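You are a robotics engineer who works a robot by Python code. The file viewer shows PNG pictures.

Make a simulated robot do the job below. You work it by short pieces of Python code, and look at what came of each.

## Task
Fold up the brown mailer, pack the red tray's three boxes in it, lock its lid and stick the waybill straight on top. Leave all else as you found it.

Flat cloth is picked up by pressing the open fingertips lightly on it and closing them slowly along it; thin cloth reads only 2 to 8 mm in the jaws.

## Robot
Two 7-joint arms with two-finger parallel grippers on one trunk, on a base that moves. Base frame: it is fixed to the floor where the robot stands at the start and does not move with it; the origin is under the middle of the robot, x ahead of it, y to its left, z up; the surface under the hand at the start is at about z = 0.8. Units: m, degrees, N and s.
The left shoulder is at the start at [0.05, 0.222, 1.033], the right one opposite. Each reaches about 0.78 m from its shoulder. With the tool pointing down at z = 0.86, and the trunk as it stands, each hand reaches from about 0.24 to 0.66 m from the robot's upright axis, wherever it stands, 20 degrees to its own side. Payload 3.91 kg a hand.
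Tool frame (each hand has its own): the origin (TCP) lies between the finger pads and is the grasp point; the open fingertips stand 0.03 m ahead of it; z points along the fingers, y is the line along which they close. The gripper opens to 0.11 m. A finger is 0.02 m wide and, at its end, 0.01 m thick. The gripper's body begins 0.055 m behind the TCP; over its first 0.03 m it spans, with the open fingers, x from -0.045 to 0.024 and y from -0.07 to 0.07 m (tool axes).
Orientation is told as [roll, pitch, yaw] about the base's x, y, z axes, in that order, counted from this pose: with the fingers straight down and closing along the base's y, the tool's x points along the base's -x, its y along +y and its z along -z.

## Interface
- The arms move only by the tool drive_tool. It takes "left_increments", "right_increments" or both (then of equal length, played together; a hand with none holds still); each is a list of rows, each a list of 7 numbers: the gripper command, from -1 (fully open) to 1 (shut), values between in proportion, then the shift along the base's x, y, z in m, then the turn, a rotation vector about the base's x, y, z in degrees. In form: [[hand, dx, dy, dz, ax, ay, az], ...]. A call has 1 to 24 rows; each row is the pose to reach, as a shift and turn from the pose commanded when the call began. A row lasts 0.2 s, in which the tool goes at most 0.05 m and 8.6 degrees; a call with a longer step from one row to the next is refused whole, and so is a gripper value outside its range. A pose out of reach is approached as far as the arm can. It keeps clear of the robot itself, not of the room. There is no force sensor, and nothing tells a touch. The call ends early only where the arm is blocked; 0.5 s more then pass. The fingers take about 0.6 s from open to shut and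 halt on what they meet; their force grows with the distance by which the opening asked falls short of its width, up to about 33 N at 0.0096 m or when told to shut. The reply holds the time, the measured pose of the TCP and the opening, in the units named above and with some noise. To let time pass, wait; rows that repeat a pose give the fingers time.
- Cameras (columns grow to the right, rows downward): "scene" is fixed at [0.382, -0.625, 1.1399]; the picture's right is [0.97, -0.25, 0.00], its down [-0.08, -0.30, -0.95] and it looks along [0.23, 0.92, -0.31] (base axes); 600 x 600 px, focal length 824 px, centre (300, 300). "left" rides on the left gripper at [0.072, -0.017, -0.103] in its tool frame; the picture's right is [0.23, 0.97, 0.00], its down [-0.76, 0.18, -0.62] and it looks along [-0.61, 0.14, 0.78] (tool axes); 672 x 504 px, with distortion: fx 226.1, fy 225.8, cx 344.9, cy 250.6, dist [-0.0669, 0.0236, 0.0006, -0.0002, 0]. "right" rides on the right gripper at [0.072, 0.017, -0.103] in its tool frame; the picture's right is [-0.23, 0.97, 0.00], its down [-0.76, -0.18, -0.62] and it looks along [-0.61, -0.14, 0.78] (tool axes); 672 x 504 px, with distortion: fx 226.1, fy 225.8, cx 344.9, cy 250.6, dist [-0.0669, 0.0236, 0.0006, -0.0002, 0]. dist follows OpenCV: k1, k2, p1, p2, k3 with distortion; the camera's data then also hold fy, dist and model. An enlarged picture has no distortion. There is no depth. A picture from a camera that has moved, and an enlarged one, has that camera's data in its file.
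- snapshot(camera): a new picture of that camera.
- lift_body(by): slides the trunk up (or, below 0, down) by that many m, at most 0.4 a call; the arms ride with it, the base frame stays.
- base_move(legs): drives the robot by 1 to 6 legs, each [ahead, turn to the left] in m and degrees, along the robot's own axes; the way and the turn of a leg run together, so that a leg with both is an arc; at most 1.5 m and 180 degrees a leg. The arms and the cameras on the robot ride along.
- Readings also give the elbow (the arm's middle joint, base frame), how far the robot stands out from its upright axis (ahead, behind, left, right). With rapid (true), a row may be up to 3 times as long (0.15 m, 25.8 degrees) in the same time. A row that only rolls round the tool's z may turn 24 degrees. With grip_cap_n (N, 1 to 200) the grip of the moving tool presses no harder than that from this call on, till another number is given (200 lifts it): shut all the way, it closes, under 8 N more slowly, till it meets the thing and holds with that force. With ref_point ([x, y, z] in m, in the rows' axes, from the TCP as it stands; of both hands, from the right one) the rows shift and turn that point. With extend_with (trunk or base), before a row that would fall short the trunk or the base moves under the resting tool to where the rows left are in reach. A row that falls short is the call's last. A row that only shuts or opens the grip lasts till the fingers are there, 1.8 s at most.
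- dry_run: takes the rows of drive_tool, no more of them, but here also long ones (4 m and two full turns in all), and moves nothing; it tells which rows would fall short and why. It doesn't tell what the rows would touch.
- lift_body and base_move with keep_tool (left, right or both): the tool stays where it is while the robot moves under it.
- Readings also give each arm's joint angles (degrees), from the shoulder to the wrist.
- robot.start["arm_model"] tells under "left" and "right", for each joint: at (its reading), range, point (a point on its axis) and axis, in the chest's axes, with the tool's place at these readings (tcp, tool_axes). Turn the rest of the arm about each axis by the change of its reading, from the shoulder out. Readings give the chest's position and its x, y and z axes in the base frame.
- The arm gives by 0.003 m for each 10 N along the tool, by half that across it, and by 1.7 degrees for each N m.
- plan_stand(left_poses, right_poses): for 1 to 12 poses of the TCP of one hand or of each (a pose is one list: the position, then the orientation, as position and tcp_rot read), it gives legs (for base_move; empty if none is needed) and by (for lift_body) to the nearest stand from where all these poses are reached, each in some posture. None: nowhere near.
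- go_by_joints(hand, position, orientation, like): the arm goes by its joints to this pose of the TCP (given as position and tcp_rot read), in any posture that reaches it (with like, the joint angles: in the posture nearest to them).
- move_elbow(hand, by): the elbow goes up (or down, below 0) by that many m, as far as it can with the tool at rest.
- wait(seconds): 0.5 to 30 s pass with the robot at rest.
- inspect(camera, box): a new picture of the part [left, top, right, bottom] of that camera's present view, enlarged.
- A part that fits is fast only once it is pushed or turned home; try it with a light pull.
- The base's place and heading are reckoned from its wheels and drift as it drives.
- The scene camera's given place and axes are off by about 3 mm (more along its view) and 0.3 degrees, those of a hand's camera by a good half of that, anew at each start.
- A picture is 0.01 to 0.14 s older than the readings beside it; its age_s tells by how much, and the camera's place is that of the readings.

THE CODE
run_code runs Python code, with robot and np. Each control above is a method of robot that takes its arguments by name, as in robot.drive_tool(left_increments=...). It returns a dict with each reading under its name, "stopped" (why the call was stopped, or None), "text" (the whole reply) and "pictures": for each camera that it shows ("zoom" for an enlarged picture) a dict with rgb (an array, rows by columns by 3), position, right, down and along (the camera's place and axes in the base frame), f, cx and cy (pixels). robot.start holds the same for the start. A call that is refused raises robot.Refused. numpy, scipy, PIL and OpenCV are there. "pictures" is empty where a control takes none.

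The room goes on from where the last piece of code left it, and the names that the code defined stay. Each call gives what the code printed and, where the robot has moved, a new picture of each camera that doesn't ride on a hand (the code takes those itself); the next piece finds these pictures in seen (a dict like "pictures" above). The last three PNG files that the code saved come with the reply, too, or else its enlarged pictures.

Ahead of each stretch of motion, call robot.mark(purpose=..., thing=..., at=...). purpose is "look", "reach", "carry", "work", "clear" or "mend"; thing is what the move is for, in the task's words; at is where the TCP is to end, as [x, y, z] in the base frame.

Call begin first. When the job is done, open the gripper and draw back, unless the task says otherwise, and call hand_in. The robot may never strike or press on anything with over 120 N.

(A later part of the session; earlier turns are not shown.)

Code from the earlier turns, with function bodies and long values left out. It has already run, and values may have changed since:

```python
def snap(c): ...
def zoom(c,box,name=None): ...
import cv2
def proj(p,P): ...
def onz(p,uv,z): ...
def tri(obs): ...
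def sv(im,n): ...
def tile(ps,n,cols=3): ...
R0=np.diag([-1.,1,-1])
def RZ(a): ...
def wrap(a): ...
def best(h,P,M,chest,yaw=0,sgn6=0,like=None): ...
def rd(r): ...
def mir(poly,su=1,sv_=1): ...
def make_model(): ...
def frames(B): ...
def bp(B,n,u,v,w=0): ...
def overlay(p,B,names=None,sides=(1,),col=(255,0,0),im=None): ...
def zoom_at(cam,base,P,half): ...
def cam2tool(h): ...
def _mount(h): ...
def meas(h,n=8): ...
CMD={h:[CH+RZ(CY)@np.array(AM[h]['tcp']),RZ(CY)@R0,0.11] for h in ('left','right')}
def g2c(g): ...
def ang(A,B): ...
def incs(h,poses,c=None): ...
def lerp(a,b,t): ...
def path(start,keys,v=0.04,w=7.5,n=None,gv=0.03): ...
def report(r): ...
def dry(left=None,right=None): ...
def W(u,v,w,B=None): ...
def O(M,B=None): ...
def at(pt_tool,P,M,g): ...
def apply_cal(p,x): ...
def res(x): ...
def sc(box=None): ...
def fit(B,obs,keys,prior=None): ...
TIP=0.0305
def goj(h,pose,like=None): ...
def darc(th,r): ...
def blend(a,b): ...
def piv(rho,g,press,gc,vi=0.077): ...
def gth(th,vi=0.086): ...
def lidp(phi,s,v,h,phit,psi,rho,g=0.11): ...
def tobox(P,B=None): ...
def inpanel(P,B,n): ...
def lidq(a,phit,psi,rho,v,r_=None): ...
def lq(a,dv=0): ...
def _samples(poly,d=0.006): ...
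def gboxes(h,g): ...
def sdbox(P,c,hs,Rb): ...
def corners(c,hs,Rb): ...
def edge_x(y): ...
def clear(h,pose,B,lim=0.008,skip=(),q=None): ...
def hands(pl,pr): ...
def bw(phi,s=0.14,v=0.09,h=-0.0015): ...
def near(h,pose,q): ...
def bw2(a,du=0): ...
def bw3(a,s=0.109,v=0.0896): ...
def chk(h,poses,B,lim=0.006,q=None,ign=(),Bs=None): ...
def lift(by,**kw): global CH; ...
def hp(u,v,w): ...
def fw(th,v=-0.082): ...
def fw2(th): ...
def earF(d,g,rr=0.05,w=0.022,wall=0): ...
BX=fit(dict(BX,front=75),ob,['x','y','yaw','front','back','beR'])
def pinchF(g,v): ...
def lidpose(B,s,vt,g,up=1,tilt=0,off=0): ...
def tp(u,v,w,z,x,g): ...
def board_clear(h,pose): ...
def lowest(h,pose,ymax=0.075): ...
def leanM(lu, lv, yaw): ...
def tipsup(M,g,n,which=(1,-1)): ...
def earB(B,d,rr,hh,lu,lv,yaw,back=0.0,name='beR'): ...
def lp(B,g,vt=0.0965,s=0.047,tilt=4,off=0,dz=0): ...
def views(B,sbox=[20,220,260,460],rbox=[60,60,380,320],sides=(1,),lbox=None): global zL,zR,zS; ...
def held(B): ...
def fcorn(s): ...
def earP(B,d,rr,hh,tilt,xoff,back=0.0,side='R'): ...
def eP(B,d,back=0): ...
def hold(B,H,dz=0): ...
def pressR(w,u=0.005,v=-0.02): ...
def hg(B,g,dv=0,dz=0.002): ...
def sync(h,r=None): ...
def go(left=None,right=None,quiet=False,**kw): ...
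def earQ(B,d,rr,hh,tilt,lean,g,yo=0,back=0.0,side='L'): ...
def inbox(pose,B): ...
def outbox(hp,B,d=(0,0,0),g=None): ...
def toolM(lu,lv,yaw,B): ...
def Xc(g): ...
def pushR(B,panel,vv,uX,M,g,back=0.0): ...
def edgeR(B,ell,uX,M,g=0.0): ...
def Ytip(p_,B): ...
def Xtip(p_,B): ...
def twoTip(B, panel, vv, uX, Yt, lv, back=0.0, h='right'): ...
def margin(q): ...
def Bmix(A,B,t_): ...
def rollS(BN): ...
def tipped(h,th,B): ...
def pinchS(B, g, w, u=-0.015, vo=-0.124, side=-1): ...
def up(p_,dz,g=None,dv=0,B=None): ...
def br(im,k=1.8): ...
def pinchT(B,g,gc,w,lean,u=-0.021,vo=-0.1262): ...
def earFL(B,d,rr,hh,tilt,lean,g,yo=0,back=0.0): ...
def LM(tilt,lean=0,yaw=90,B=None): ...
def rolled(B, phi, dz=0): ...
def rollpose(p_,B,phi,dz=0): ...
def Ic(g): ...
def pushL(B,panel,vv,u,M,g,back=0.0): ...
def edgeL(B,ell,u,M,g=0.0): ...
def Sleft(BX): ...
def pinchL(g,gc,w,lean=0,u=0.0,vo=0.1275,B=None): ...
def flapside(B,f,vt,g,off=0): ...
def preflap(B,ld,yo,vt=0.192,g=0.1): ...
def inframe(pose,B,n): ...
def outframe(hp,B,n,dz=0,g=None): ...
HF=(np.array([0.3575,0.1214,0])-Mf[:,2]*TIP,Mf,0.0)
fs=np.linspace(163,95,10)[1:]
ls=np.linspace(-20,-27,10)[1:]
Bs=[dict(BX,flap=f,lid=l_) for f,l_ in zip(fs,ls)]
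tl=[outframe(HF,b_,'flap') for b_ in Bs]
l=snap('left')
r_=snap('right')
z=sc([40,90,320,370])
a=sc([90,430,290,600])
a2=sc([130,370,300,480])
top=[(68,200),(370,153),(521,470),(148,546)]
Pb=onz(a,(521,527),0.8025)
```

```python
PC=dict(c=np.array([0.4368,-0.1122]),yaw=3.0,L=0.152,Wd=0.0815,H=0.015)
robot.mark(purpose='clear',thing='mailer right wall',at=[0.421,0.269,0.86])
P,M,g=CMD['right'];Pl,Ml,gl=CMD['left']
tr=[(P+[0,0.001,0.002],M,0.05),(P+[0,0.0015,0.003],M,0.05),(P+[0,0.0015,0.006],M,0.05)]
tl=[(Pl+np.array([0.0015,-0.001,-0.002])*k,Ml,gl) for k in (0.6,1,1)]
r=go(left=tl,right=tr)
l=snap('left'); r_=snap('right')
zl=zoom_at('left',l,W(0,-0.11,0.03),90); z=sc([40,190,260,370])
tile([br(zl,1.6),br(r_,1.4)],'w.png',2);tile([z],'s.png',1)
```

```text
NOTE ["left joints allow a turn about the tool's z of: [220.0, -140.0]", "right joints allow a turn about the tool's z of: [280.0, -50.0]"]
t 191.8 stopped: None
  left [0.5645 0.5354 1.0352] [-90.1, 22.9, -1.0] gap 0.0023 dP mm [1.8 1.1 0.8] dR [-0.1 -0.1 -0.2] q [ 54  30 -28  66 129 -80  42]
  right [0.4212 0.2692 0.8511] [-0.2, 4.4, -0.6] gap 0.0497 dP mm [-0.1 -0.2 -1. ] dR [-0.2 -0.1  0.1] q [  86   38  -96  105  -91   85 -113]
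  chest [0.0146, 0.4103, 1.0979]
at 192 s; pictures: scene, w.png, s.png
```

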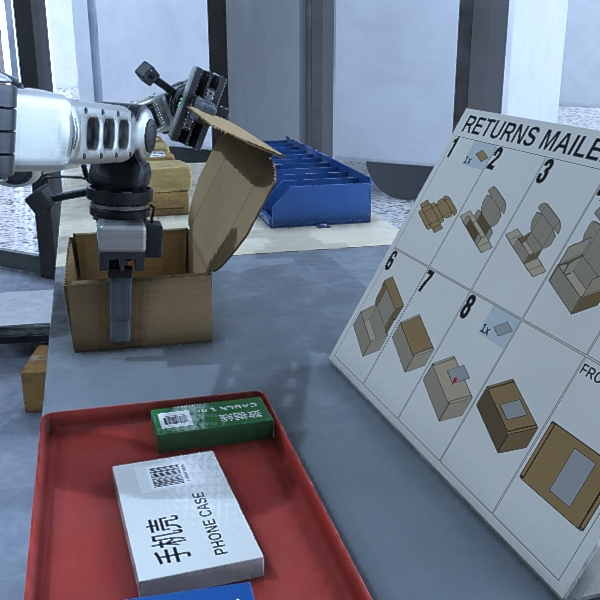

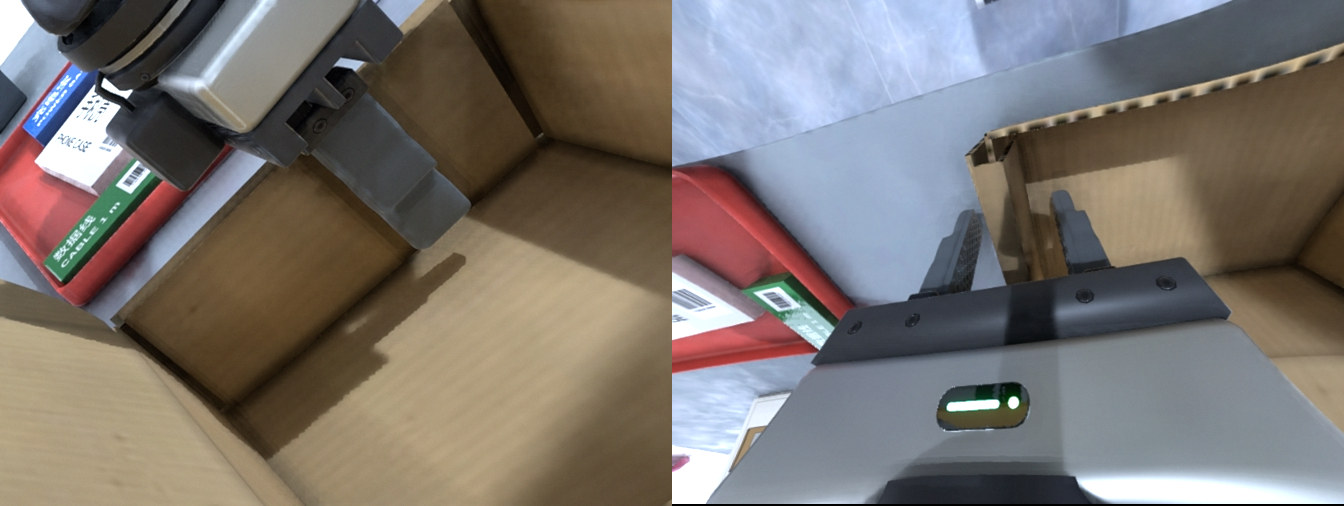

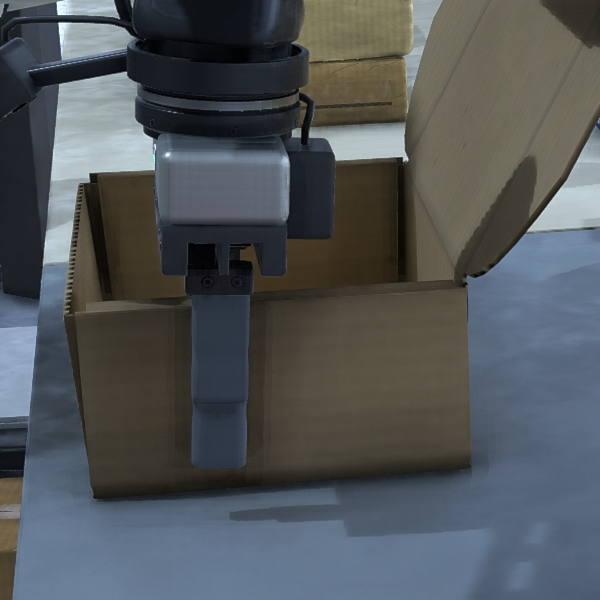

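```python
BX['x']+=0.0015
def down(x,y,zt,yaw,g): return (np.array([x,y,zt+TIP]),RZ(yaw)@R0,g)
P,M,g=CMD['right']
k1=(P+[0.0,0.0,0.075],M,0.05)
k2=down(0.424,0.20,0.915,-15,0.07)
k3=down(PC['c'][0],PC['c'][1]+0.03,0.885,-82,0.104)
k4=down(*PC['c'],0.86,PC['yaw']-90,0.104)
tr=path('right',[k1,k2,k3,k4],v=0.04,w=8)
print(len(tr));dry(right=tr)
q=chk('right',tr,BX)
for nm,ps_ in (('pb0',down(0.405,-0.25,0.806,0,0.08)),('pb180',down(0.405,-0.25,0.806,180,0.08)),('pbup',down(0.405,-0.25,0.86,180,0.08)),('cab',down(0.483,0.027,0.806,0,0.07)),('place',down(0.446,0.385,0.806,-91,0.09)),('placeup',down(0.446,0.385,0.90,-91,0.09))):
    print(nm,near('right',ps_,q),board_clear('right',ps_),hands(CMD['left'],ps_),clear('right',ps_,BX))
```

```text
14
dry 14 every row is in reach
right 13 [ 123.   71. -139.   78.  -76.   76.  -93.] []
pb0 [ 104.1498   66.7616 -141.3752   42.3684  -56.28     69.8332  146.1487] 0.216 (np.float64(0.708), 'right', 'body', 'f+tip') [('f+tip', 'table', 7), ('f-tip', 'table', 7)]
pb180 [ 104.1498   66.7616 -141.3752   42.3684  -56.28     69.8332  -33.8513] 0.208 (np.float64(0.708), 'right', 'body', 'f+tip') [('f+tip', 'table', 7), ('f-tip', 'table', 7)]
pbup [ 116.1347   68.1611 -144.2507   45.1528  -61.6768   76.6054  -31.695 ] 0.235 (np.float64(0.703), 'left', 'f+tip', 'body') []
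cab [ 107.3084   56.646  -129.72     85.631   -77.683    66.0919 -157.6731] 0.134 (np.float64(0.426), 'left', 'f+tip', 'body') [('f+tip', 'table', 7), ('f-tip', 'table', 7)]
place [ 107.1474    7.9799 -126.1745   91.0569  -70.4725   57.5703  -17.9283] 0.192 (np.float64(0.097), 'left', 'f+tip', 'cam') [('f+tip', 'base', 4), ('f+tip', 'table', 7), ('f-tip', 'base', 4), ('f-tip', 'table', 7)]
placeup [ 119.2613    9.8234 -123.0029   92.66    -59.25     64.7127  -22.555 ] 0.197 (np.float64(0.066), 'right', 'cam', 'f+tip') []
at 192 s; pictures: scene
```

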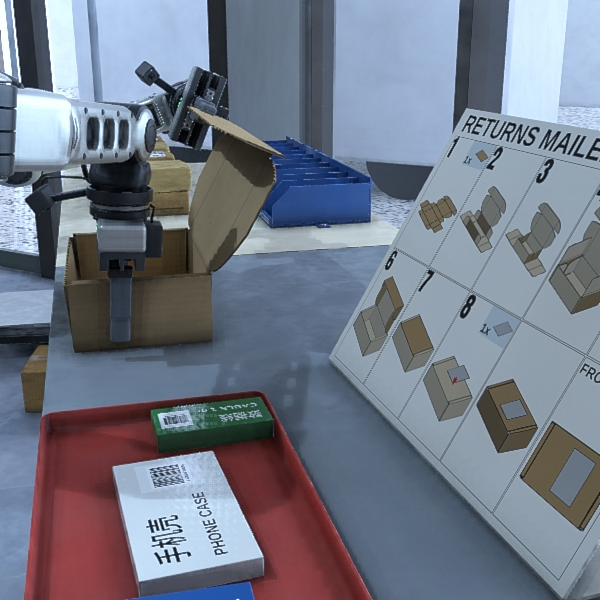

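```python
robot.mark(purpose='reach',thing='phone case box',at=[float(PC['c'][0]),float(PC['c'][1]),0.836])
r=go(right=tr)
r_=snap('right');R1=r_
def rect(it,z0=0.8025):
    c=it['c'];Q=RZ(it['yaw'])[:2,:2]
    xy=np.array([[sx*it['Wd']/2,sy*it['L']/2] for sx,sy in ((-1,1),(1,1),(1,-1),(-1,-1))])@Q.T+c
    return np.c_[xy,np.full(4,z0+it['H'])]
def drawpoly(p_,Ps,im=None,col=(255,255,0)):
    im=np.ascontiguousarray(p_['rgb'].copy()) if im is None else im
    for a_,b_ in zip(Ps,np.roll(Ps,-1,0)):
        uv=proj(p_,np.linspace(a_,b_,12));cv2.polylines(im,[np.round(uv*16).astype(np.int32)],False,col,1,cv2.LINE_AA,4)
    return im
zr=zoom('right',[170,60,510,315])
tile([drawpoly(r_,rect(PC)),drawpoly(zr,rect(PC))],'w.png',2)
z=sc([40,190,260,370]);tile([overlay(z,BX,names=['outR','topR','topL','front'])],'s.png',1)
```

```text
NOTE ["right joints allow a turn about the tool's z of: [260.0, -80.0]"]
t 195.2 stopped: None
  left [0.5644 0.5354 1.0355] [-90.3, 22.8, -1.1] gap 0.0023 dP mm [1.7 1.1 1.1] dR [-0.3 -0.2 -0.2] q [ 53  30 -28  66 129 -80  41]
  right [ 0.4343 -0.1137  0.889 ] [0.0, -0.2, -86.9] gap 0.1038 dP mm [-2.5 -1.5 -1.5] dR [-0.2 -0.   0.1] q [ 88  76 -91  78 -90  86 -92]
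  chest [0.014, 0.4107, 1.1009]
at 195 s; pictures: scene, w.png, s.png
```

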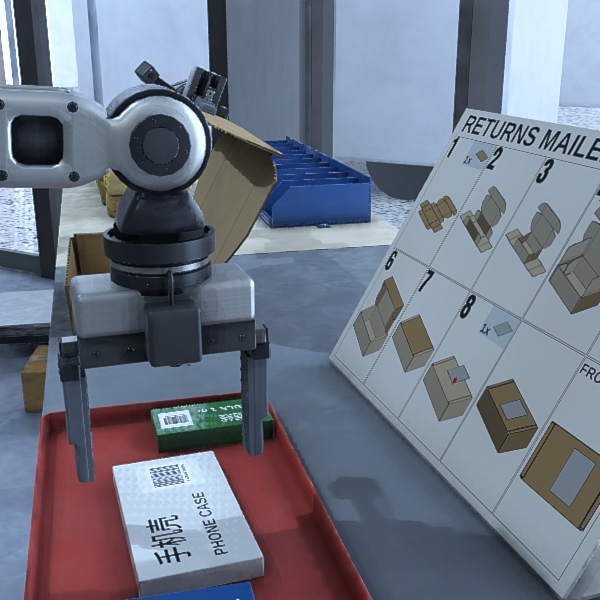

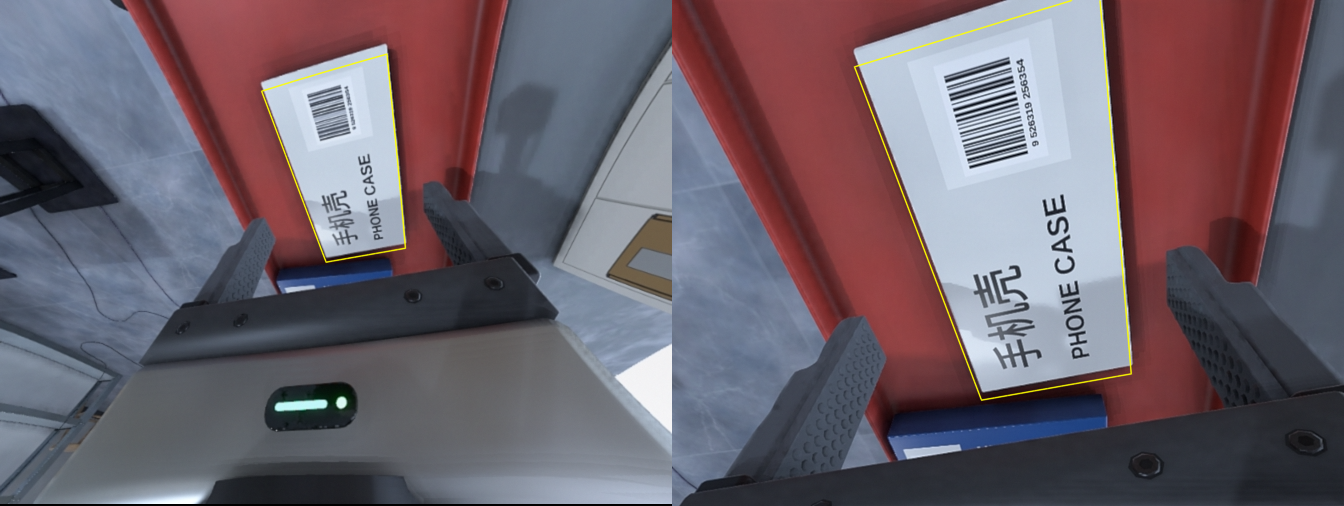

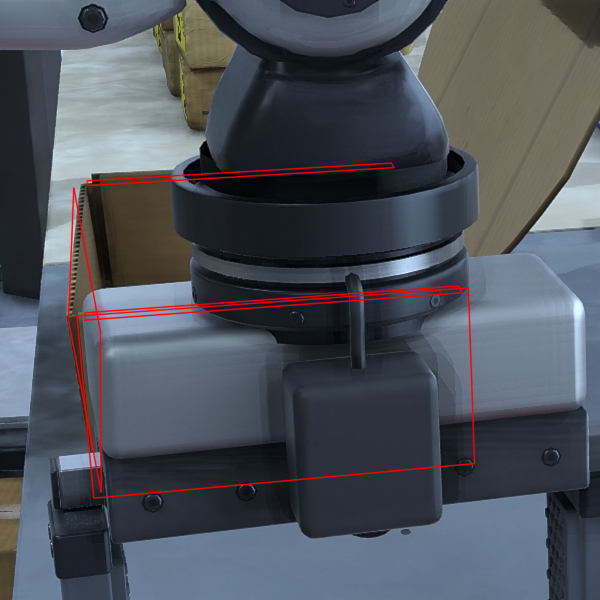

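```python
uvs=[(262,82),(387,44),(405,243),(327,258)]
for zt in (0.8155,0.8175,0.8195):
    Pc=np.array([onz(R1,uv,zt) for uv in uvs]);print(zt,Pc.round(4).tolist(),np.linalg.norm(Pc-np.roll(Pc,-1,0),axis=1).round(4),Pc.mean(0).round(4))
for uv,uv2 in zip(uvs,[(68,200),(370,153),(521,470),(148,546)]): print(tri([(R1,uv),(a,uv2)]))
zp=zoom('right',[265,225,415,315]);sv(br(zp,1.5),'w.png')
print(tri([(zr,(434,413)),(a,(480,547))]))
```

```text
0.8155 [[0.3939, -0.034, 0.8155], [0.4745, -0.0297, 0.8155], [0.482, -0.1816, 0.8155], [0.4021, -0.1873, 0.8155]] [0.0807 0.1522 0.0801 0.1535] [ 0.4381 -0.1082  0.8155]
0.8175 [[0.3945, -0.0341, 0.8175], [0.4742, -0.0298, 0.8175], [0.4816, -0.1801, 0.8175], [0.4026, -0.1856, 0.8175]] [0.0798 0.1505 0.0792 0.1517] [ 0.4382 -0.1074  0.8175]
0.8195 [[0.3951, -0.0342, 0.8195], [0.4739, -0.0299, 0.8195], [0.4812, -0.1785, 0.8195], [0.4031, -0.184, 0.8195]] [0.0789 0.1487 0.0783 0.15  ] [ 0.4383 -0.1066  0.8195]
(array([ 0.3928, -0.0339,  0.8146]), [array([-1.2,  0. ]), array([2.8, 0.6])])
(array([ 0.4744, -0.0296,  0.8149]), [array([-0.3,  0. ]), array([ 0.6, -0.2])])
(array([ 0.4821, -0.182 ,  0.815 ]), [array([0., 0.]), array([-0., -0.])])
(array([ 0.4011, -0.1875,  0.8152]), [array([-0.9,  0.1]), array([4.3, 0.1])])
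(array([ 0.467 , -0.2109,  0.8189]), [array([-0.4,  0. ]), array([ 1. , -0.3])])
at 195 s; pictures: w.png
```

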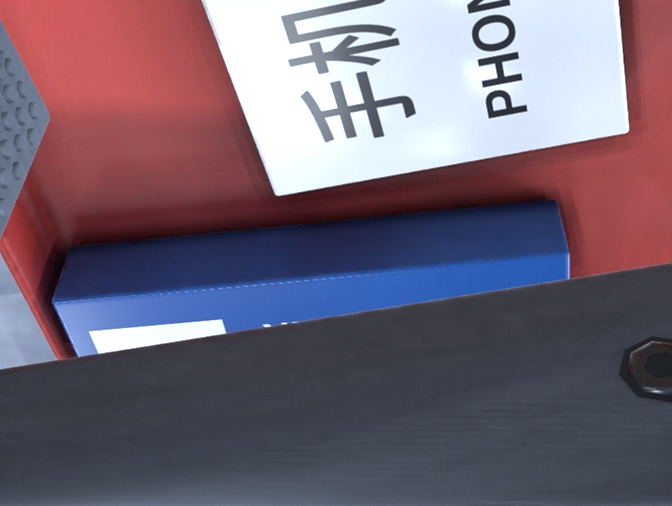

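```python
for uv,z_ in (((54,301),0.819),((568,253),0.819),((68,248),0.801),((555,200),0.801)): print(onz(zp,uv,z_).round(4))
PC['c']=np.array([0.4380,-0.1082]);PC['yaw']=3.4
off=np.array([0.002,0.001])   # the arm stands this much short of its aim here
k=down(*(PC['c']+off),0.8045,PC['yaw']-90,0.104)
tr=path('right',[k],v=0.025)+[(k[0],k[1],0.073)]
r=go(right=tr)
r_=snap('right');tile([r_],'w.png',1)
```

```text
[ 0.3401 -0.2076  0.819 ]
[ 0.4674 -0.2132  0.819 ]
[ 0.3399 -0.2064  0.801 ]
[ 0.4671 -0.2119  0.801 ]
NOTE ["right joints allow a turn about the tool's z of: [260.0, -80.0]"]
t 196.6 stopped: None
  left [0.5644 0.5353 1.0355] [-90.3, 22.8, -1.1] gap 0.0023 dP mm [1.7 1.  1.1] dR [-0.3 -0.2 -0.2] q [ 53  30 -28  66 129 -80  41]
  right [ 0.4396 -0.1061  0.834 ] [0.2, -0.2, -86.4] gap 0.0783 dP mm [-0.4  1.1 -1. ] dR [-0.2 -0.2  0.2] q [ 81  74 -93  77 -90  78 -92]
  chest [0.014, 0.4106, 1.1009]
at 197 s; pictures: scene, w.png
```

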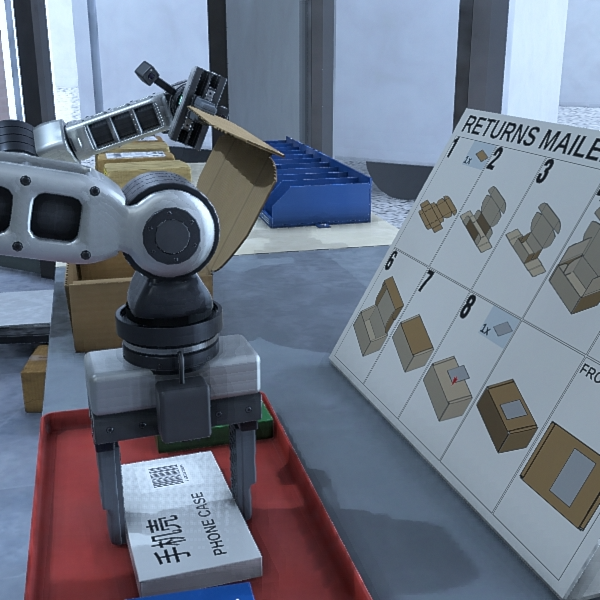

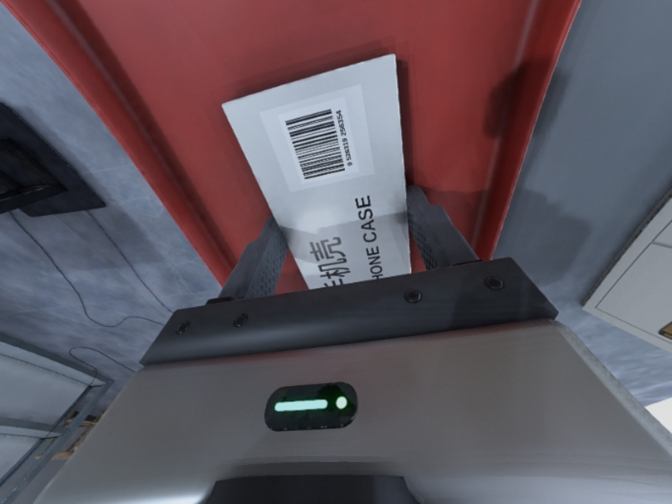

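```python
P,M,g=CMD['right']
c=W(-0.002,0,0)
yb=BX['yaw']-90
ks=[down(P[0],P[1]+0.003,0.835,-86.6,g),down(0.441,-0.04,0.875,-87.5,g),down(0.442,0.11,0.908,-89,g),down(c[0],c[1]-0.035,0.908,yb,g),down(c[0],c[1]-0.008,0.895,yb,g),down(c[0],c[1],0.865,yb,g)]
tr=path('right',ks,v=0.038)
tr+=path(tr[-1],[down(c[0],c[1],0.815,yb,g)],v=0.025)+[down(c[0],c[1],0.8055,yb,g)]
print(len(tr));chk('right',tr,BX,ign=[('f','base'),('f','table')])
print(min(hands(CMD['left'],p_)[0] for p_ in tr))
robot.mark(purpose='carry',thing='phone case box',at=[float(x) for x in tr[-1][0]])
r=go(right=tr)
l=snap('left'); r_=snap('right')
zl=zoom_at('left',l,W(0,0,0.03),150)
tile([br(zl,1.4),br(r_,1.4)],'w.png',2)
```

```text
18
right 17 [  62.   14.  -68.   92. -117.  103.  -21.] []
0.068
NOTE ["right joints allow a turn about the tool's z of: [190.0, -150.0]"]
t 200.6 stopped: None
  left [0.5645 0.5352 1.0355] [-90.2, 22.8, -1.1] gap 0.0023 dP mm [1.8 0.9 1.1] dR [-0.2 -0.2 -0.2] q [ 54  30 -29  67 130 -79  42]
  right [0.4433 0.3849 0.8352] [-0.1, 0.0, -90.7] gap 0.0781 dP mm [-0.9 -0.1 -0.8] dR [0.  0.1 0.1] q [ 86  17 -98  92 -94  81 -14]
  chest [0.0151, 0.409, 1.0959]
at 201 s; pictures: scene, w.png
```

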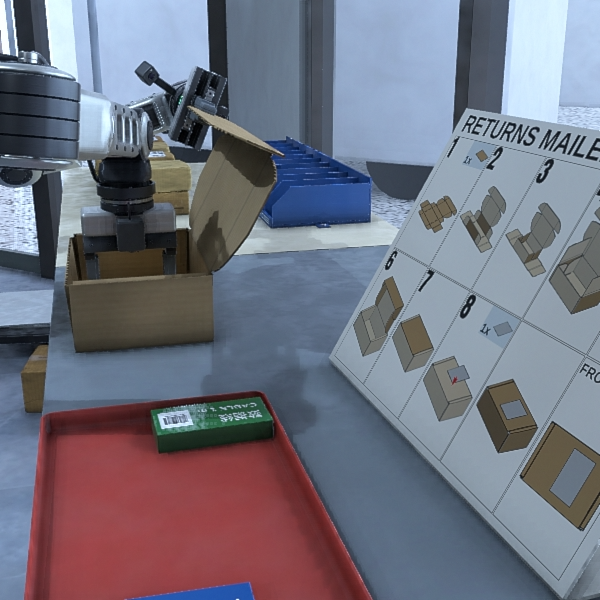

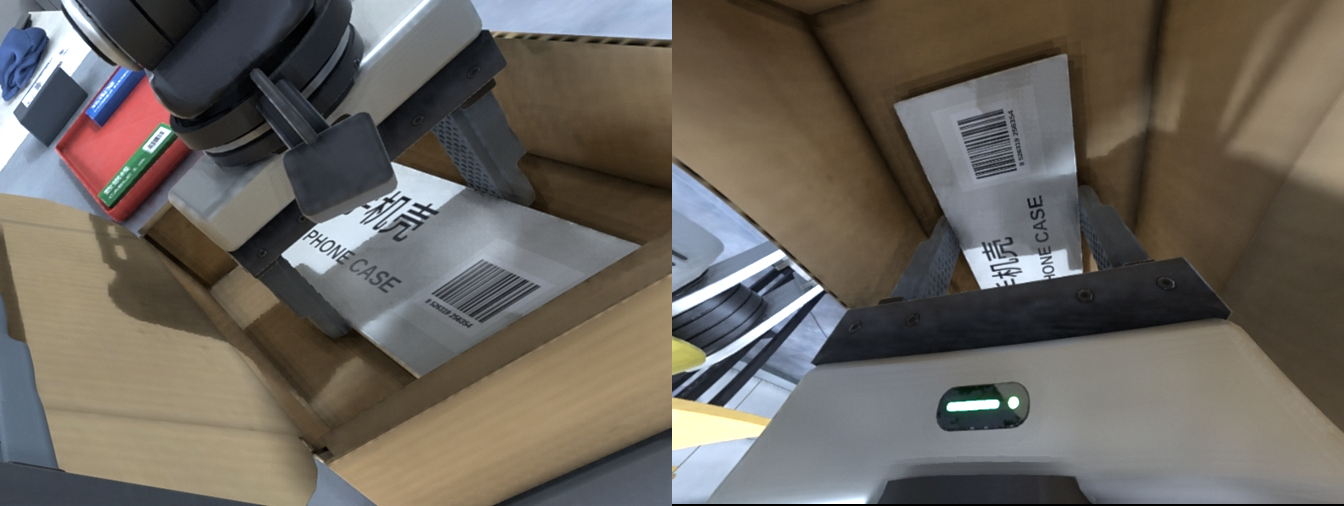

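```python
PB=dict(c=np.array([0.4023,-0.242]),yaw=-2.5-90,L=0.1275,Wd=0.064,H=0.019)
P,M,g=CMD['right']
robot.mark(purpose='clear',thing='phone case box',at=[float(P[0]),float(P[1]),0.93])
t0=[(P+[0,0,-0.0008],M,g),(P+[0,0,-0.0008],M,0.096)]
ks=[down(P[0],P[1],0.875,yb,0.096),down(P[0],P[1]-0.03,0.90,yb,0.096),down(0.438,0.25,0.905,yb-12,0.096)]
t1=path(t0[-1],ks,v=0.04)
ks=[down(0.41,-0.18,0.885,-176,0.09),down(*PB['c'],0.86,-182.5,0.088)]
t2=path(t1[-1],ks,v=0.045,w=8)
chk('right',t0+t1+t2,BX,ign=[('f','base'),('f','table')]);print(len(t0+t1+t2),min(hands(CMD['left'],p_)[0] for p_ in t1))
dry(right=t0+t1+t2)
r=go(right=t0[1:]+t1+t2)
r_=snap('right');R2=r_
zr=zoom('right',[170,20,510,275])
tile([drawpoly(r_,rect(PB,0.801)),drawpoly(zr,rect(PB,0.801))],'w.png',2)
```

```text
right 19 [ 75.  75. -71.  50. -96.  91. -24.] []
20 0.066
dry 20 every row is in reach
NOTE ["right joints allow a turn about the tool's z of: [190.0, -140.0]"]
t 205.3 stopped: None
  left [0.5645 0.5354 1.0354] [-90.2, 22.8, -1.1] gap 0.0023 dP mm [1.8 1.1 1. ] dR [-0.2 -0.2 -0.2] q [ 54  30 -29  66 129 -80  41]
  right [ 0.4017 -0.242   0.8886] [-0.1, 0.2, 177.6] gap 0.0875 dP mm [-0.6 -0.  -1.9] dR [ 0.1 -0.2  0.1] q [ 88  76 -92  50 -88  86 -24]
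  chest [0.014, 0.4092, 1.0999]
at 205 s; pictures: scene, w.png
```

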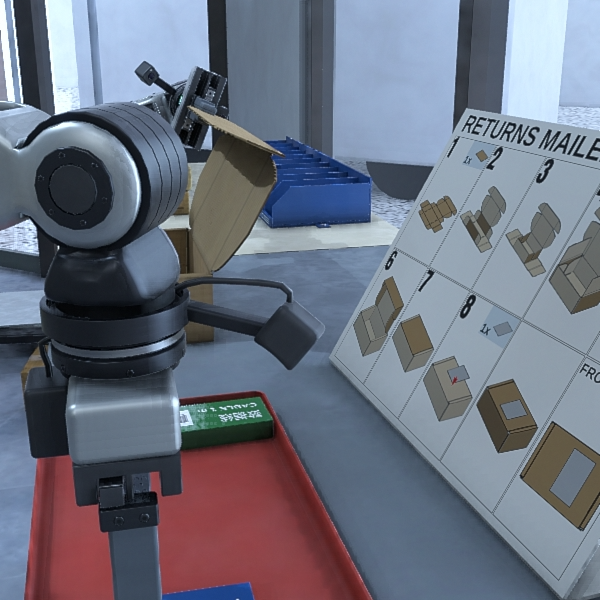

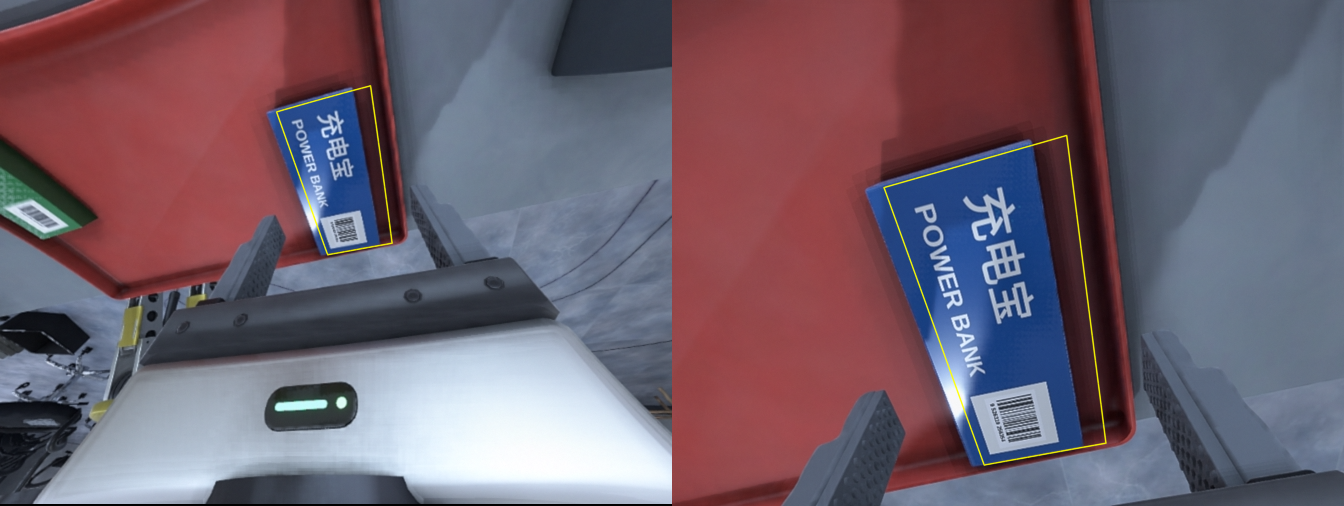

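```python
uvs=[(194,189),(359,140),(410,446),(300,466)]
for zt in (0.817,0.819,0.821):
    Pc=np.array([onz(zr,uv,zt) for uv in uvs]);print(zt,Pc.round(4).tolist(),np.linalg.norm(Pc-np.roll(Pc,-1,0),axis=1).round(4),Pc.mean(0).round(4))
print(tri([(zr,uvs[0]),(zp,(568,253))]),tri([(zr,uvs[3]),(zp,(54,301))]),tri([(zr,uvs[0]),(a,(480,547))]))
z3=zoom('right',[330,120,450,210]);z4=zoom('right',[330,190,450,280])
tile([br(z3,2.2),br(z4,2.2)],'w.png',2)
```

```text
0.817 [[0.4684, -0.2057, 0.817], [0.4663, -0.2654, 0.817], [0.336, -0.2593, 0.817], [0.3384, -0.1999, 0.817]] [0.0597 0.1305 0.0594 0.1301] [ 0.4023 -0.2326  0.817 ]
0.819 [[0.4685, -0.2064, 0.819], [0.4664, -0.2654, 0.819], [0.3375, -0.2594, 0.819], [0.3399, -0.2006, 0.819]] [0.0591 0.129  0.0588 0.1287] [ 0.4031 -0.2329  0.819 ]
0.821 [[0.4685, -0.207, 0.821], [0.4664, -0.2654, 0.821], [0.339, -0.2594, 0.821], [0.3415, -0.2013, 0.821]] [0.0584 0.1275 0.0581 0.1272] [ 0.4039 -0.2333  0.821 ]
(array([ 0.4677, -0.2081,  0.8241]), [array([1.5, 2.9]), array([ 3.9, -0.7])]) (array([ 0.3436, -0.2025,  0.8242]), [array([0.2, 0.4]), array([ 0.9, -0.5])]) (array([ 0.4682, -0.2047,  0.8141]), [array([0.1, 0.6]), array([0.8, 0. ])])
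at 205 s; pictures: w.png
```

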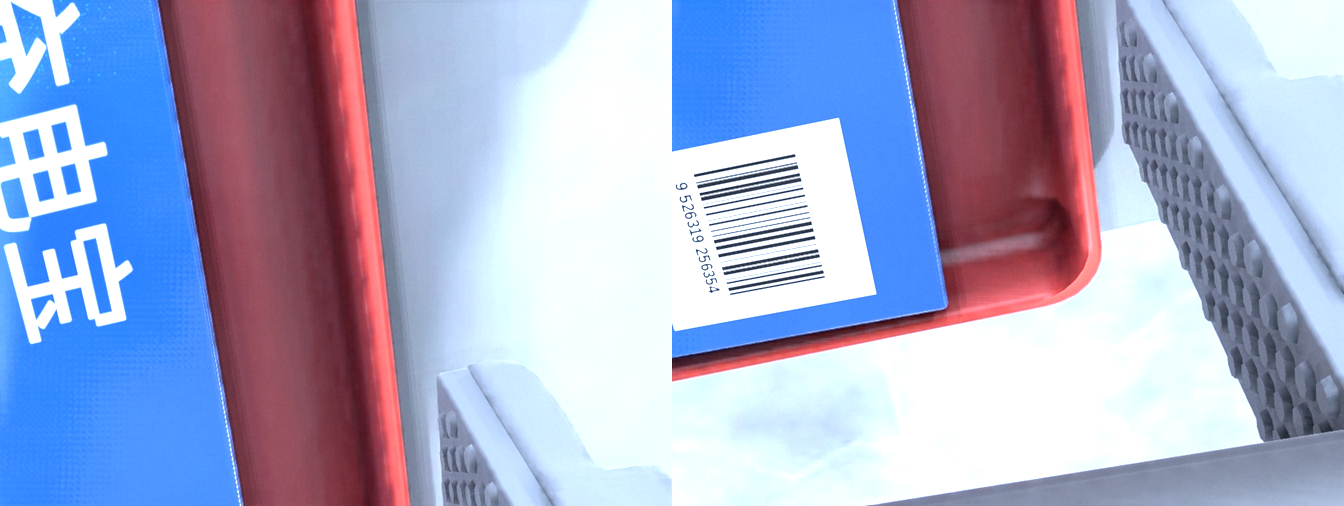

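```python
for uv,z_ in (((198,250),0.821),((350,250),0.816),((380,250),0.816),((320,250),0.802),((228,440),0.821),((374,440),0.816),((345,440),0.802)): print(uv,onz(z3,uv,z_).round(4))
print(z3['position'])
```

```text
(198, 250) [ 0.4174 -0.2633  0.821 ]
(350, 250) [ 0.41   -0.2842  0.816 ]
(380, 250) [ 0.4088 -0.2884  0.816 ]
(320, 250) [ 0.4063 -0.2815  0.802 ]
(228, 440) [ 0.3883 -0.2617  0.821 ]
(374, 440) [ 0.3797 -0.2839  0.816 ]
(345, 440) [ 0.3738 -0.2808  0.802 ]
[ 0.4722 -0.2627  0.9942]
at 205 s; pictures: none, as the robot has not moved
```

```python
PB.update(c=np.array([0.4035,-0.2333]),Wd=0.0585,L=0.128,H=0.02,yaw=-2.7-90)
k1=down(PB['c'][0]+0.0006,PB['c'][1],0.842,-182.7,0.069)
k2=down(PB['c'][0]+0.0006,PB['c'][1],0.8075,-182.7,0.069)
robot.mark(purpose='reach',thing='power bank box',at=[float(x) for x in k2[0]])
tr=[k1]+path(k1,[k2],v=0.013)
r=go(right=tr)
r_=snap('right');z3=zoom('right',[250,130,470,295])
tile([r_,br(z3,1.5)],'w.png',2)
```

```text
NOTE ["right joints allow a turn about the tool's z of: [190.0, -150.0]"]
t 206.6 stopped: None
  left [0.5645 0.5354 1.0355] [-90.2, 22.8, -1.1] gap 0.0023 dP mm [1.8 1.1 1.1] dR [-0.2 -0.2 -0.2] q [ 54  30 -29  66 130 -80  41]
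  right [ 0.4029 -0.2342  0.8378] [-0.2, 0.2, 177.5] gap 0.0688 dP mm [-1.2 -0.9 -0.2] dR [ 0.2 -0.2  0.2] q [ 80  74 -94  50 -84  78 -23]
  chest [0.014, 0.4092, 1.0999]
at 207 s; pictures: scene, w.png
```

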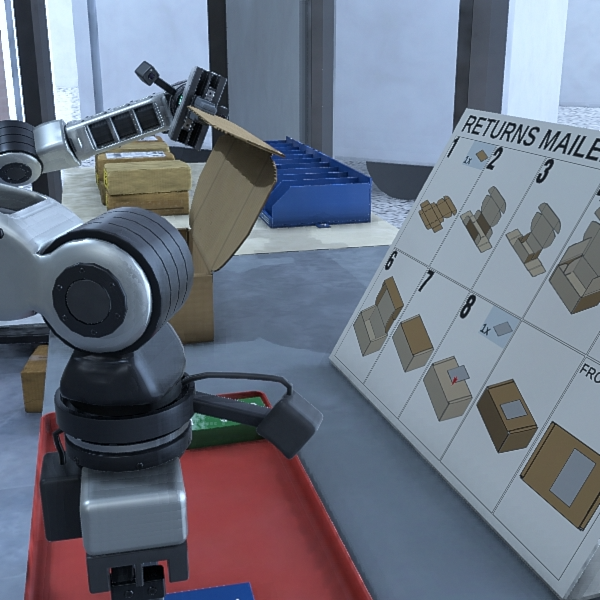

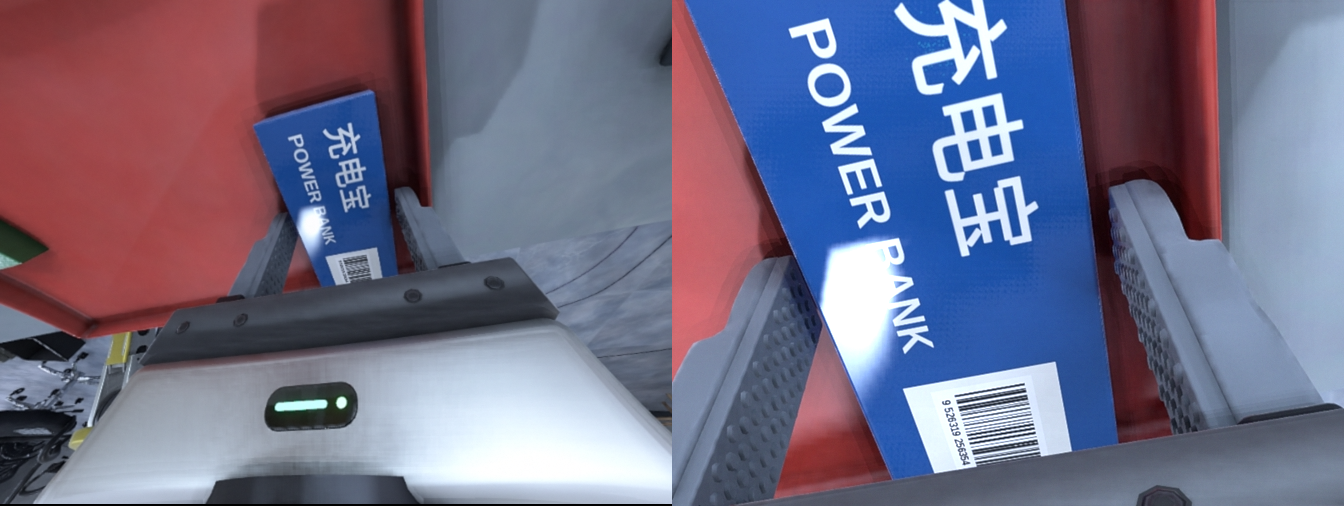

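```python
P,M,g=CMD['right']
r=go(right=[(P,M,0.048)],quiet=True);print(r['right_finger_gap'],r['right_position'])
assert 0.053<r['right_finger_gap']<0.064
g=0.048
ks=[down(P[0]+0.002,P[1]+0.003,0.835,-182,g),down(0.415,-0.17,0.868,-165,g),down(0.435,0.0,0.90,-128,g),down(0.442,0.13,0.912,-104,g),down(c[0],c[1]-0.04,0.91,yb,g),down(c[0],c[1]-0.008,0.897,yb,g),down(c[0],c[1],0.868,yb,g)]
tr=path('right',ks,v=0.038)
zp_=0.8075+0.0146+0.0012
tr+=path(tr[-1],[down(c[0],c[1],zp_+0.008,yb,g)],v=0.022)+[down(c[0],c[1],zp_,yb,g)]
print(len(tr));chk('right',tr,BX,lim=0.015,ign=[('f','base'),('f','table')])
print(min(hands(CMD['left'],p_)[0] for p_ in tr))
robot.mark(purpose='carry',thing='power bank box',at=[float(x) for x in tr[-1][0]])
r=go(right=tr)
l=snap('left'); r_=snap('right')
zl=zoom_at('left',l,W(0,0,0.03),150)
tile([br(zl,1.4),br(r_,1.4)],'w.png',2)
```

```text
NOTE ["right joints allow a turn about the tool's z of: [190.0, -150.0]"]
0.0573 [0.403, -0.2341, 0.8378]
22
right 21 [ 112.    6. -129.   92.  -64.   55.  -20.] []
0.067
NOTE ["right joints allow a turn about the tool's z of: [190.0, -150.0]"]
t 211.9 stopped: None
  left [0.5646 0.5352 1.0354] [-90.3, 22.8, -1.1] gap 0.0023 dP mm [1.9 0.9 1. ] dR [-0.3 -0.2 -0.2] q [ 54  30 -29  66 129 -80  41]
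  right [0.4433 0.3847 0.8523] [-0.2, -0.2, -90.9] gap 0.0573 dP mm [-0.9 -0.3 -1.5] dR [-0.2  0.2 -0.1] q [ 87  17 -97  92 -94  82 -14]
  chest [0.0159, 0.4107, 1.1018]
at 212 s; pictures: scene, w.png
```

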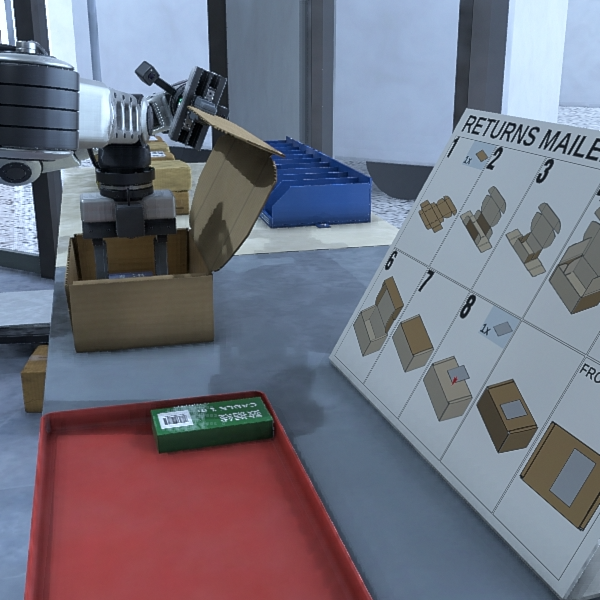

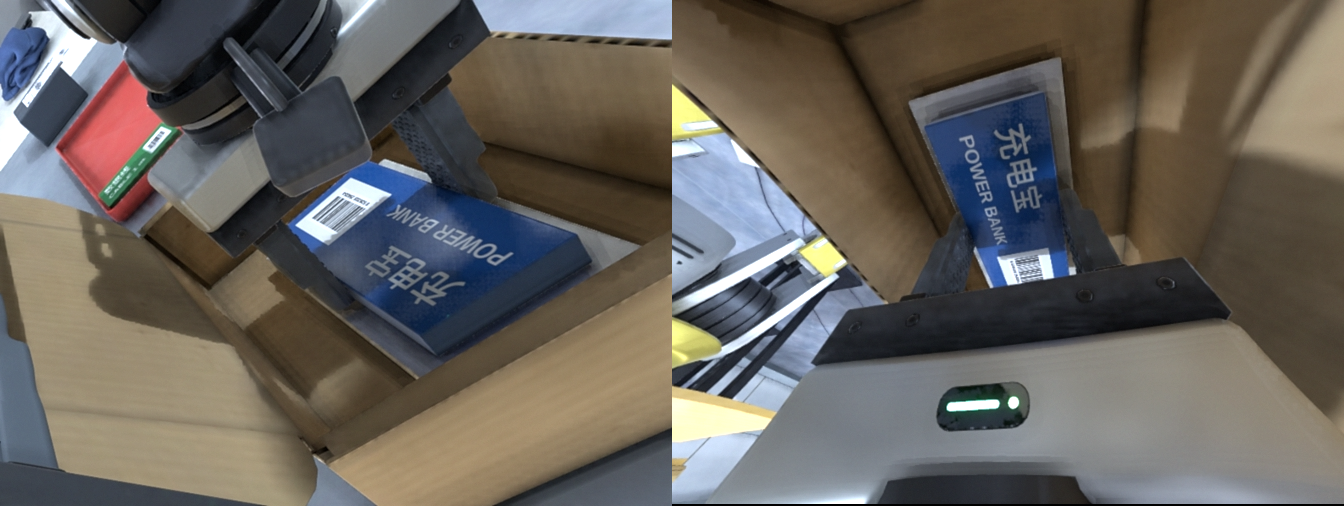

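```python
uvs=[(74,248),(460,201),(506,279),(97,337)]
Pc=np.array([onz(a2,uv,0.8185) for uv in uvs]);print(Pc.round(4).tolist(),np.linalg.norm(Pc-np.roll(Pc,-1,0),axis=1).round(4),Pc.mean(0).round(4))
d_=Pc[2]-Pc[3]+Pc[1]-Pc[0];ycb=np.degrees(np.arctan2(d_[1],d_[0]));print(ycb)
CB=dict(c=Pc.mean(0)[:2],yaw=ycb-90,L=0.1,Wd=0.048,H=0.018)
P,M,g=CMD['right']
robot.mark(purpose='clear',thing='power bank box',at=[float(P[0]),float(P[1]),0.93])
t0=[(P+[0,0,-0.0005],M,0.078)]
ks=[down(P[0],P[1],0.875,yb,0.078),down(P[0],P[1]-0.03,0.90,yb,0.078),down(0.44,0.25,0.905,yb-12,0.076),down(0.45,0.15,0.897,-135,0.072),down(0.475,0.06,0.875,-170,0.066),down(*CB['c'],0.855,ycb-180,0.062)]
t1=path(t0[-1],ks,v=0.04,w=8.3)
chk('right',t0+t1,BX,lim=0.012,ign=[('f','base'),('f','table')]);print(len(t0+t1),min(hands(CMD['left'],p_)[0] for p_ in t1),min(board_clear('right',p_) for p_ in t1))
dry(right=t0+t1)
```

```text
[[0.4313, 0.0545, 0.8185], [0.5336, 0.056, 0.8185], [0.5346, 0.0076, 0.8185], [0.4319, 0.0034, 0.8185]] [0.1023 0.0485 0.1028 0.0511] [0.4828 0.0304 0.8185]
1.589534437558151
right 7 [ 103.   47. -103.  106.  -82.   85.   -7.] [('cam', 'flap', 1), ('cam', 'lockR', 11)]
right 8 [ 105.   50. -106.  106.  -82.   84.   -3.] [('cam', 'flap', 6), ('cam', 'lockR', -3)]
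right 9 [ 107.   53. -109.  105.  -81.   83.    1.] [('cam', 'lockR', 4)]
right 15 [ 111.   59. -124.   88.  -78.   75.   22.] []
16 0.069 0.15
dry 16 every row is in reach
at 212 s; pictures: scene
```

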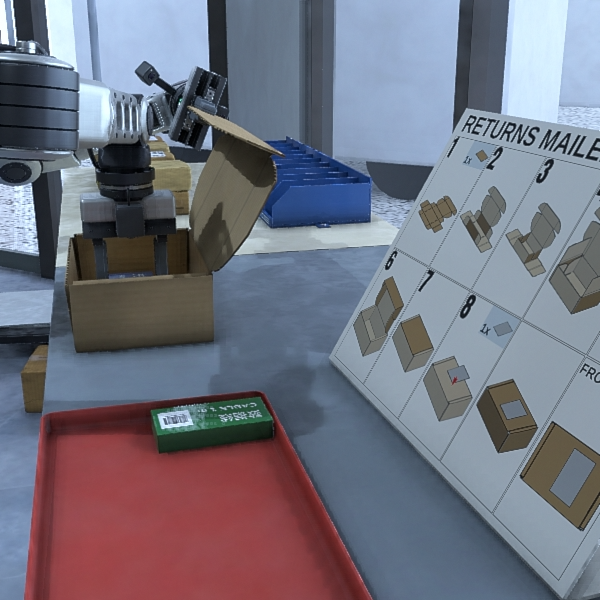

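```python
ks=[down(P[0],P[1],0.875,yb,0.078),down(P[0]-0.003,P[1]-0.03,0.90,yb,0.078),down(0.425,0.25,0.903,yb-8,0.076),down(0.428,0.14,0.892,-120,0.072),down(0.46,0.055,0.872,-160,0.066),down(*CB['c'],0.855,ycb-180,0.062)]
t1=path(t0[-1],ks,v=0.04,w=8.3)
chk('right',t0+t1,BX,lim=0.015,ign=[('f','base'),('f','table')]);print(len(t0+t1))
bad=[x for p_ in t1 for x in clear('right',p_,BX,0.01) if x[0]=='cam'];print(bad)
assert not bad
r=go(right=t0+t1)
r_=snap('right');R3=r_
zr=zoom('right',[200,60,480,270])
tile([drawpoly(r_,rect(CB,0.801)),drawpoly(zr,rect(CB,0.801),im=br(zr,1.5))],'w.png',2)
```

```text
right 15 [ 105.   61. -115.   88.  -82.   78.   22.] []
16
[]
NOTE ["right joints allow a turn about the tool's z of: [150.0, -190.0]"]
t 215.8 stopped: None
  left [0.5645 0.5354 1.0355] [-90.2, 22.7, -1.0] gap 0.0023 dP mm [1.8 1.1 1.1] dR [-0.2 -0.3 -0.1] q [ 54  30 -29  66 129 -80  41]
  right [0.4833 0.0298 0.8843] [-0.2, -0.1, -178.9] gap 0.0622 dP mm [ 0.5 -0.6 -1.2] dR [ 0.2  0.1 -0.5] q [ 90  63 -96  87 -89  85  23]
  chest [0.0158, 0.4106, 1.1021]
at 216 s; pictures: scene, w.png
```

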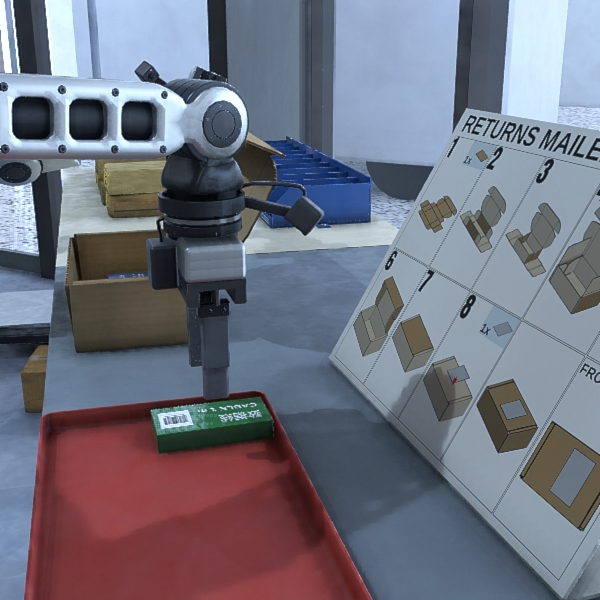

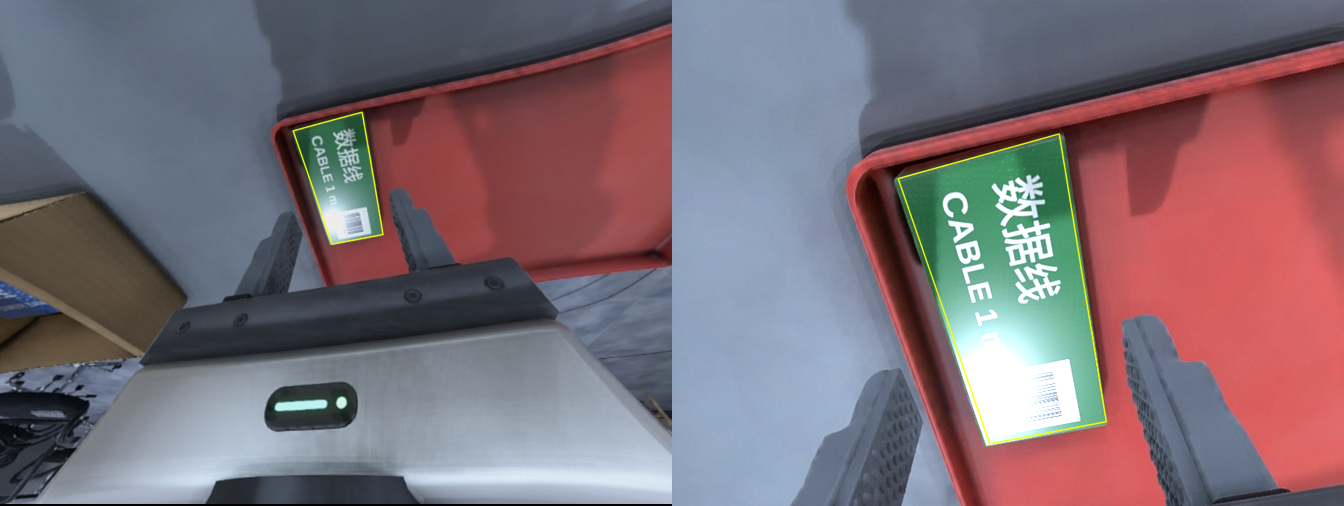

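```python
z3=zoom('right',[265,140,385,230]);sv(br(z3,1.3),'w.png')
uvs=[(222,178),(390,132),(436,425),(314,447)]
Pc=np.array([onz(zr,uv,0.819) for uv in uvs]);print(Pc.round(4).tolist(),np.linalg.norm(Pc-np.roll(Pc,-1,0),axis=1).round(4),Pc.mean(0).round(4))
for uv,uv2 in zip(uvs,[(460,201),(506,279),(97,337),(74,248)]): print(tri([(zr,uv),(a2,uv2)]))
for yy in (0.055,0.06,0.065,0.07,0.075): print(yy,proj(z3,[0.483,yy,0.816]).round(0),proj(z3,[0.483,yy,0.802]).round(0))
```

```text
[[0.5324, 0.0568, 0.819], [0.5336, 0.0068, 0.819], [0.4315, 0.0043, 0.819], [0.4307, 0.0547, 0.819]] [0.05   0.1022 0.0504 0.1018] [0.4821 0.0307 0.819 ]
(array([0.533 , 0.0567, 0.8184]), [array([ 0. , -2.8]), array([-2.6, -0.6])])
(array([0.534 , 0.0067, 0.819 ]), [array([ 0.2, -1.5]), array([-1.4, -0.2])])
(array([0.4316, 0.0041, 0.8184]), [array([ 0.2, -1.1]), array([-1.5, -1. ])])
(array([0.431 , 0.0546, 0.8188]), [array([ 0.2, -1.1]), array([-1.4, -1. ])])
0.055 [281. 304.] [290. 266.]
0.06 [248. 310.] [260. 272.]
0.065 [217. 317.] [230. 278.]
0.07 [185. 323.] [200. 284.]
0.075 [153. 329.] [170. 290.]
at 216 s; pictures: w.png
```

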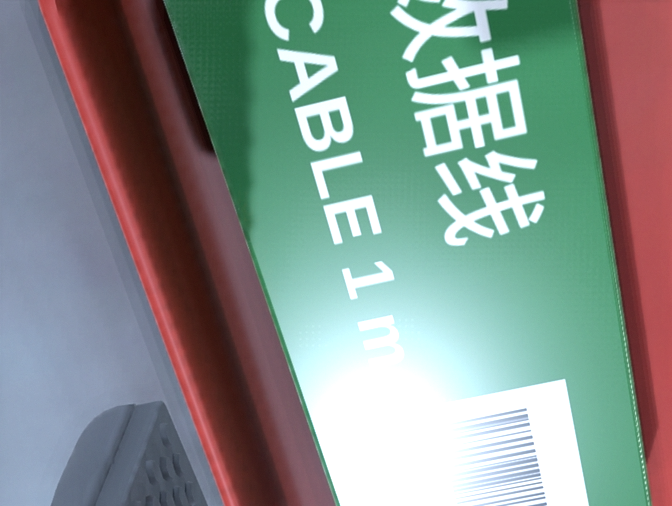

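```python
CB.update(c=np.array([0.4825,0.0306]),Wd=0.0502,L=0.102,yaw=1.3-90)
k1=down(0.482,0.0273,0.825,1.3-180+0.4,0.062)
robot.mark(purpose='reach',thing='cable box',at=[0.482,0.027,0.84])
r=go(right=path('right',[k1],v=0.018))
r_=snap('right');z3=zoom('right',[255,160,375,250]);zs=sc([150,340,290,460])
tile([br(z3,1.3),zs],'w.png',2)
```

```text
NOTE ["right joints allow a turn about the tool's z of: [150.0, -190.0]"]
t 216.6 stopped: None
  left [0.5645 0.5353 1.0355] [-90.2, 22.8, -1.0] gap 0.0023 dP mm [1.8 1.  1.1] dR [-0.2 -0.2 -0.1] q [ 54  30 -29  66 129 -80  41]
  right [0.4831 0.0264 0.8543] [-0.2, -0.2, -178.2] gap 0.0622 dP mm [ 1.1 -0.9 -1.2] dR [0.2 0.2 0.1] q [ 87  62 -96  86 -91  81  22]
  chest [0.0159, 0.4107, 1.102]
at 217 s; pictures: scene, w.png
```

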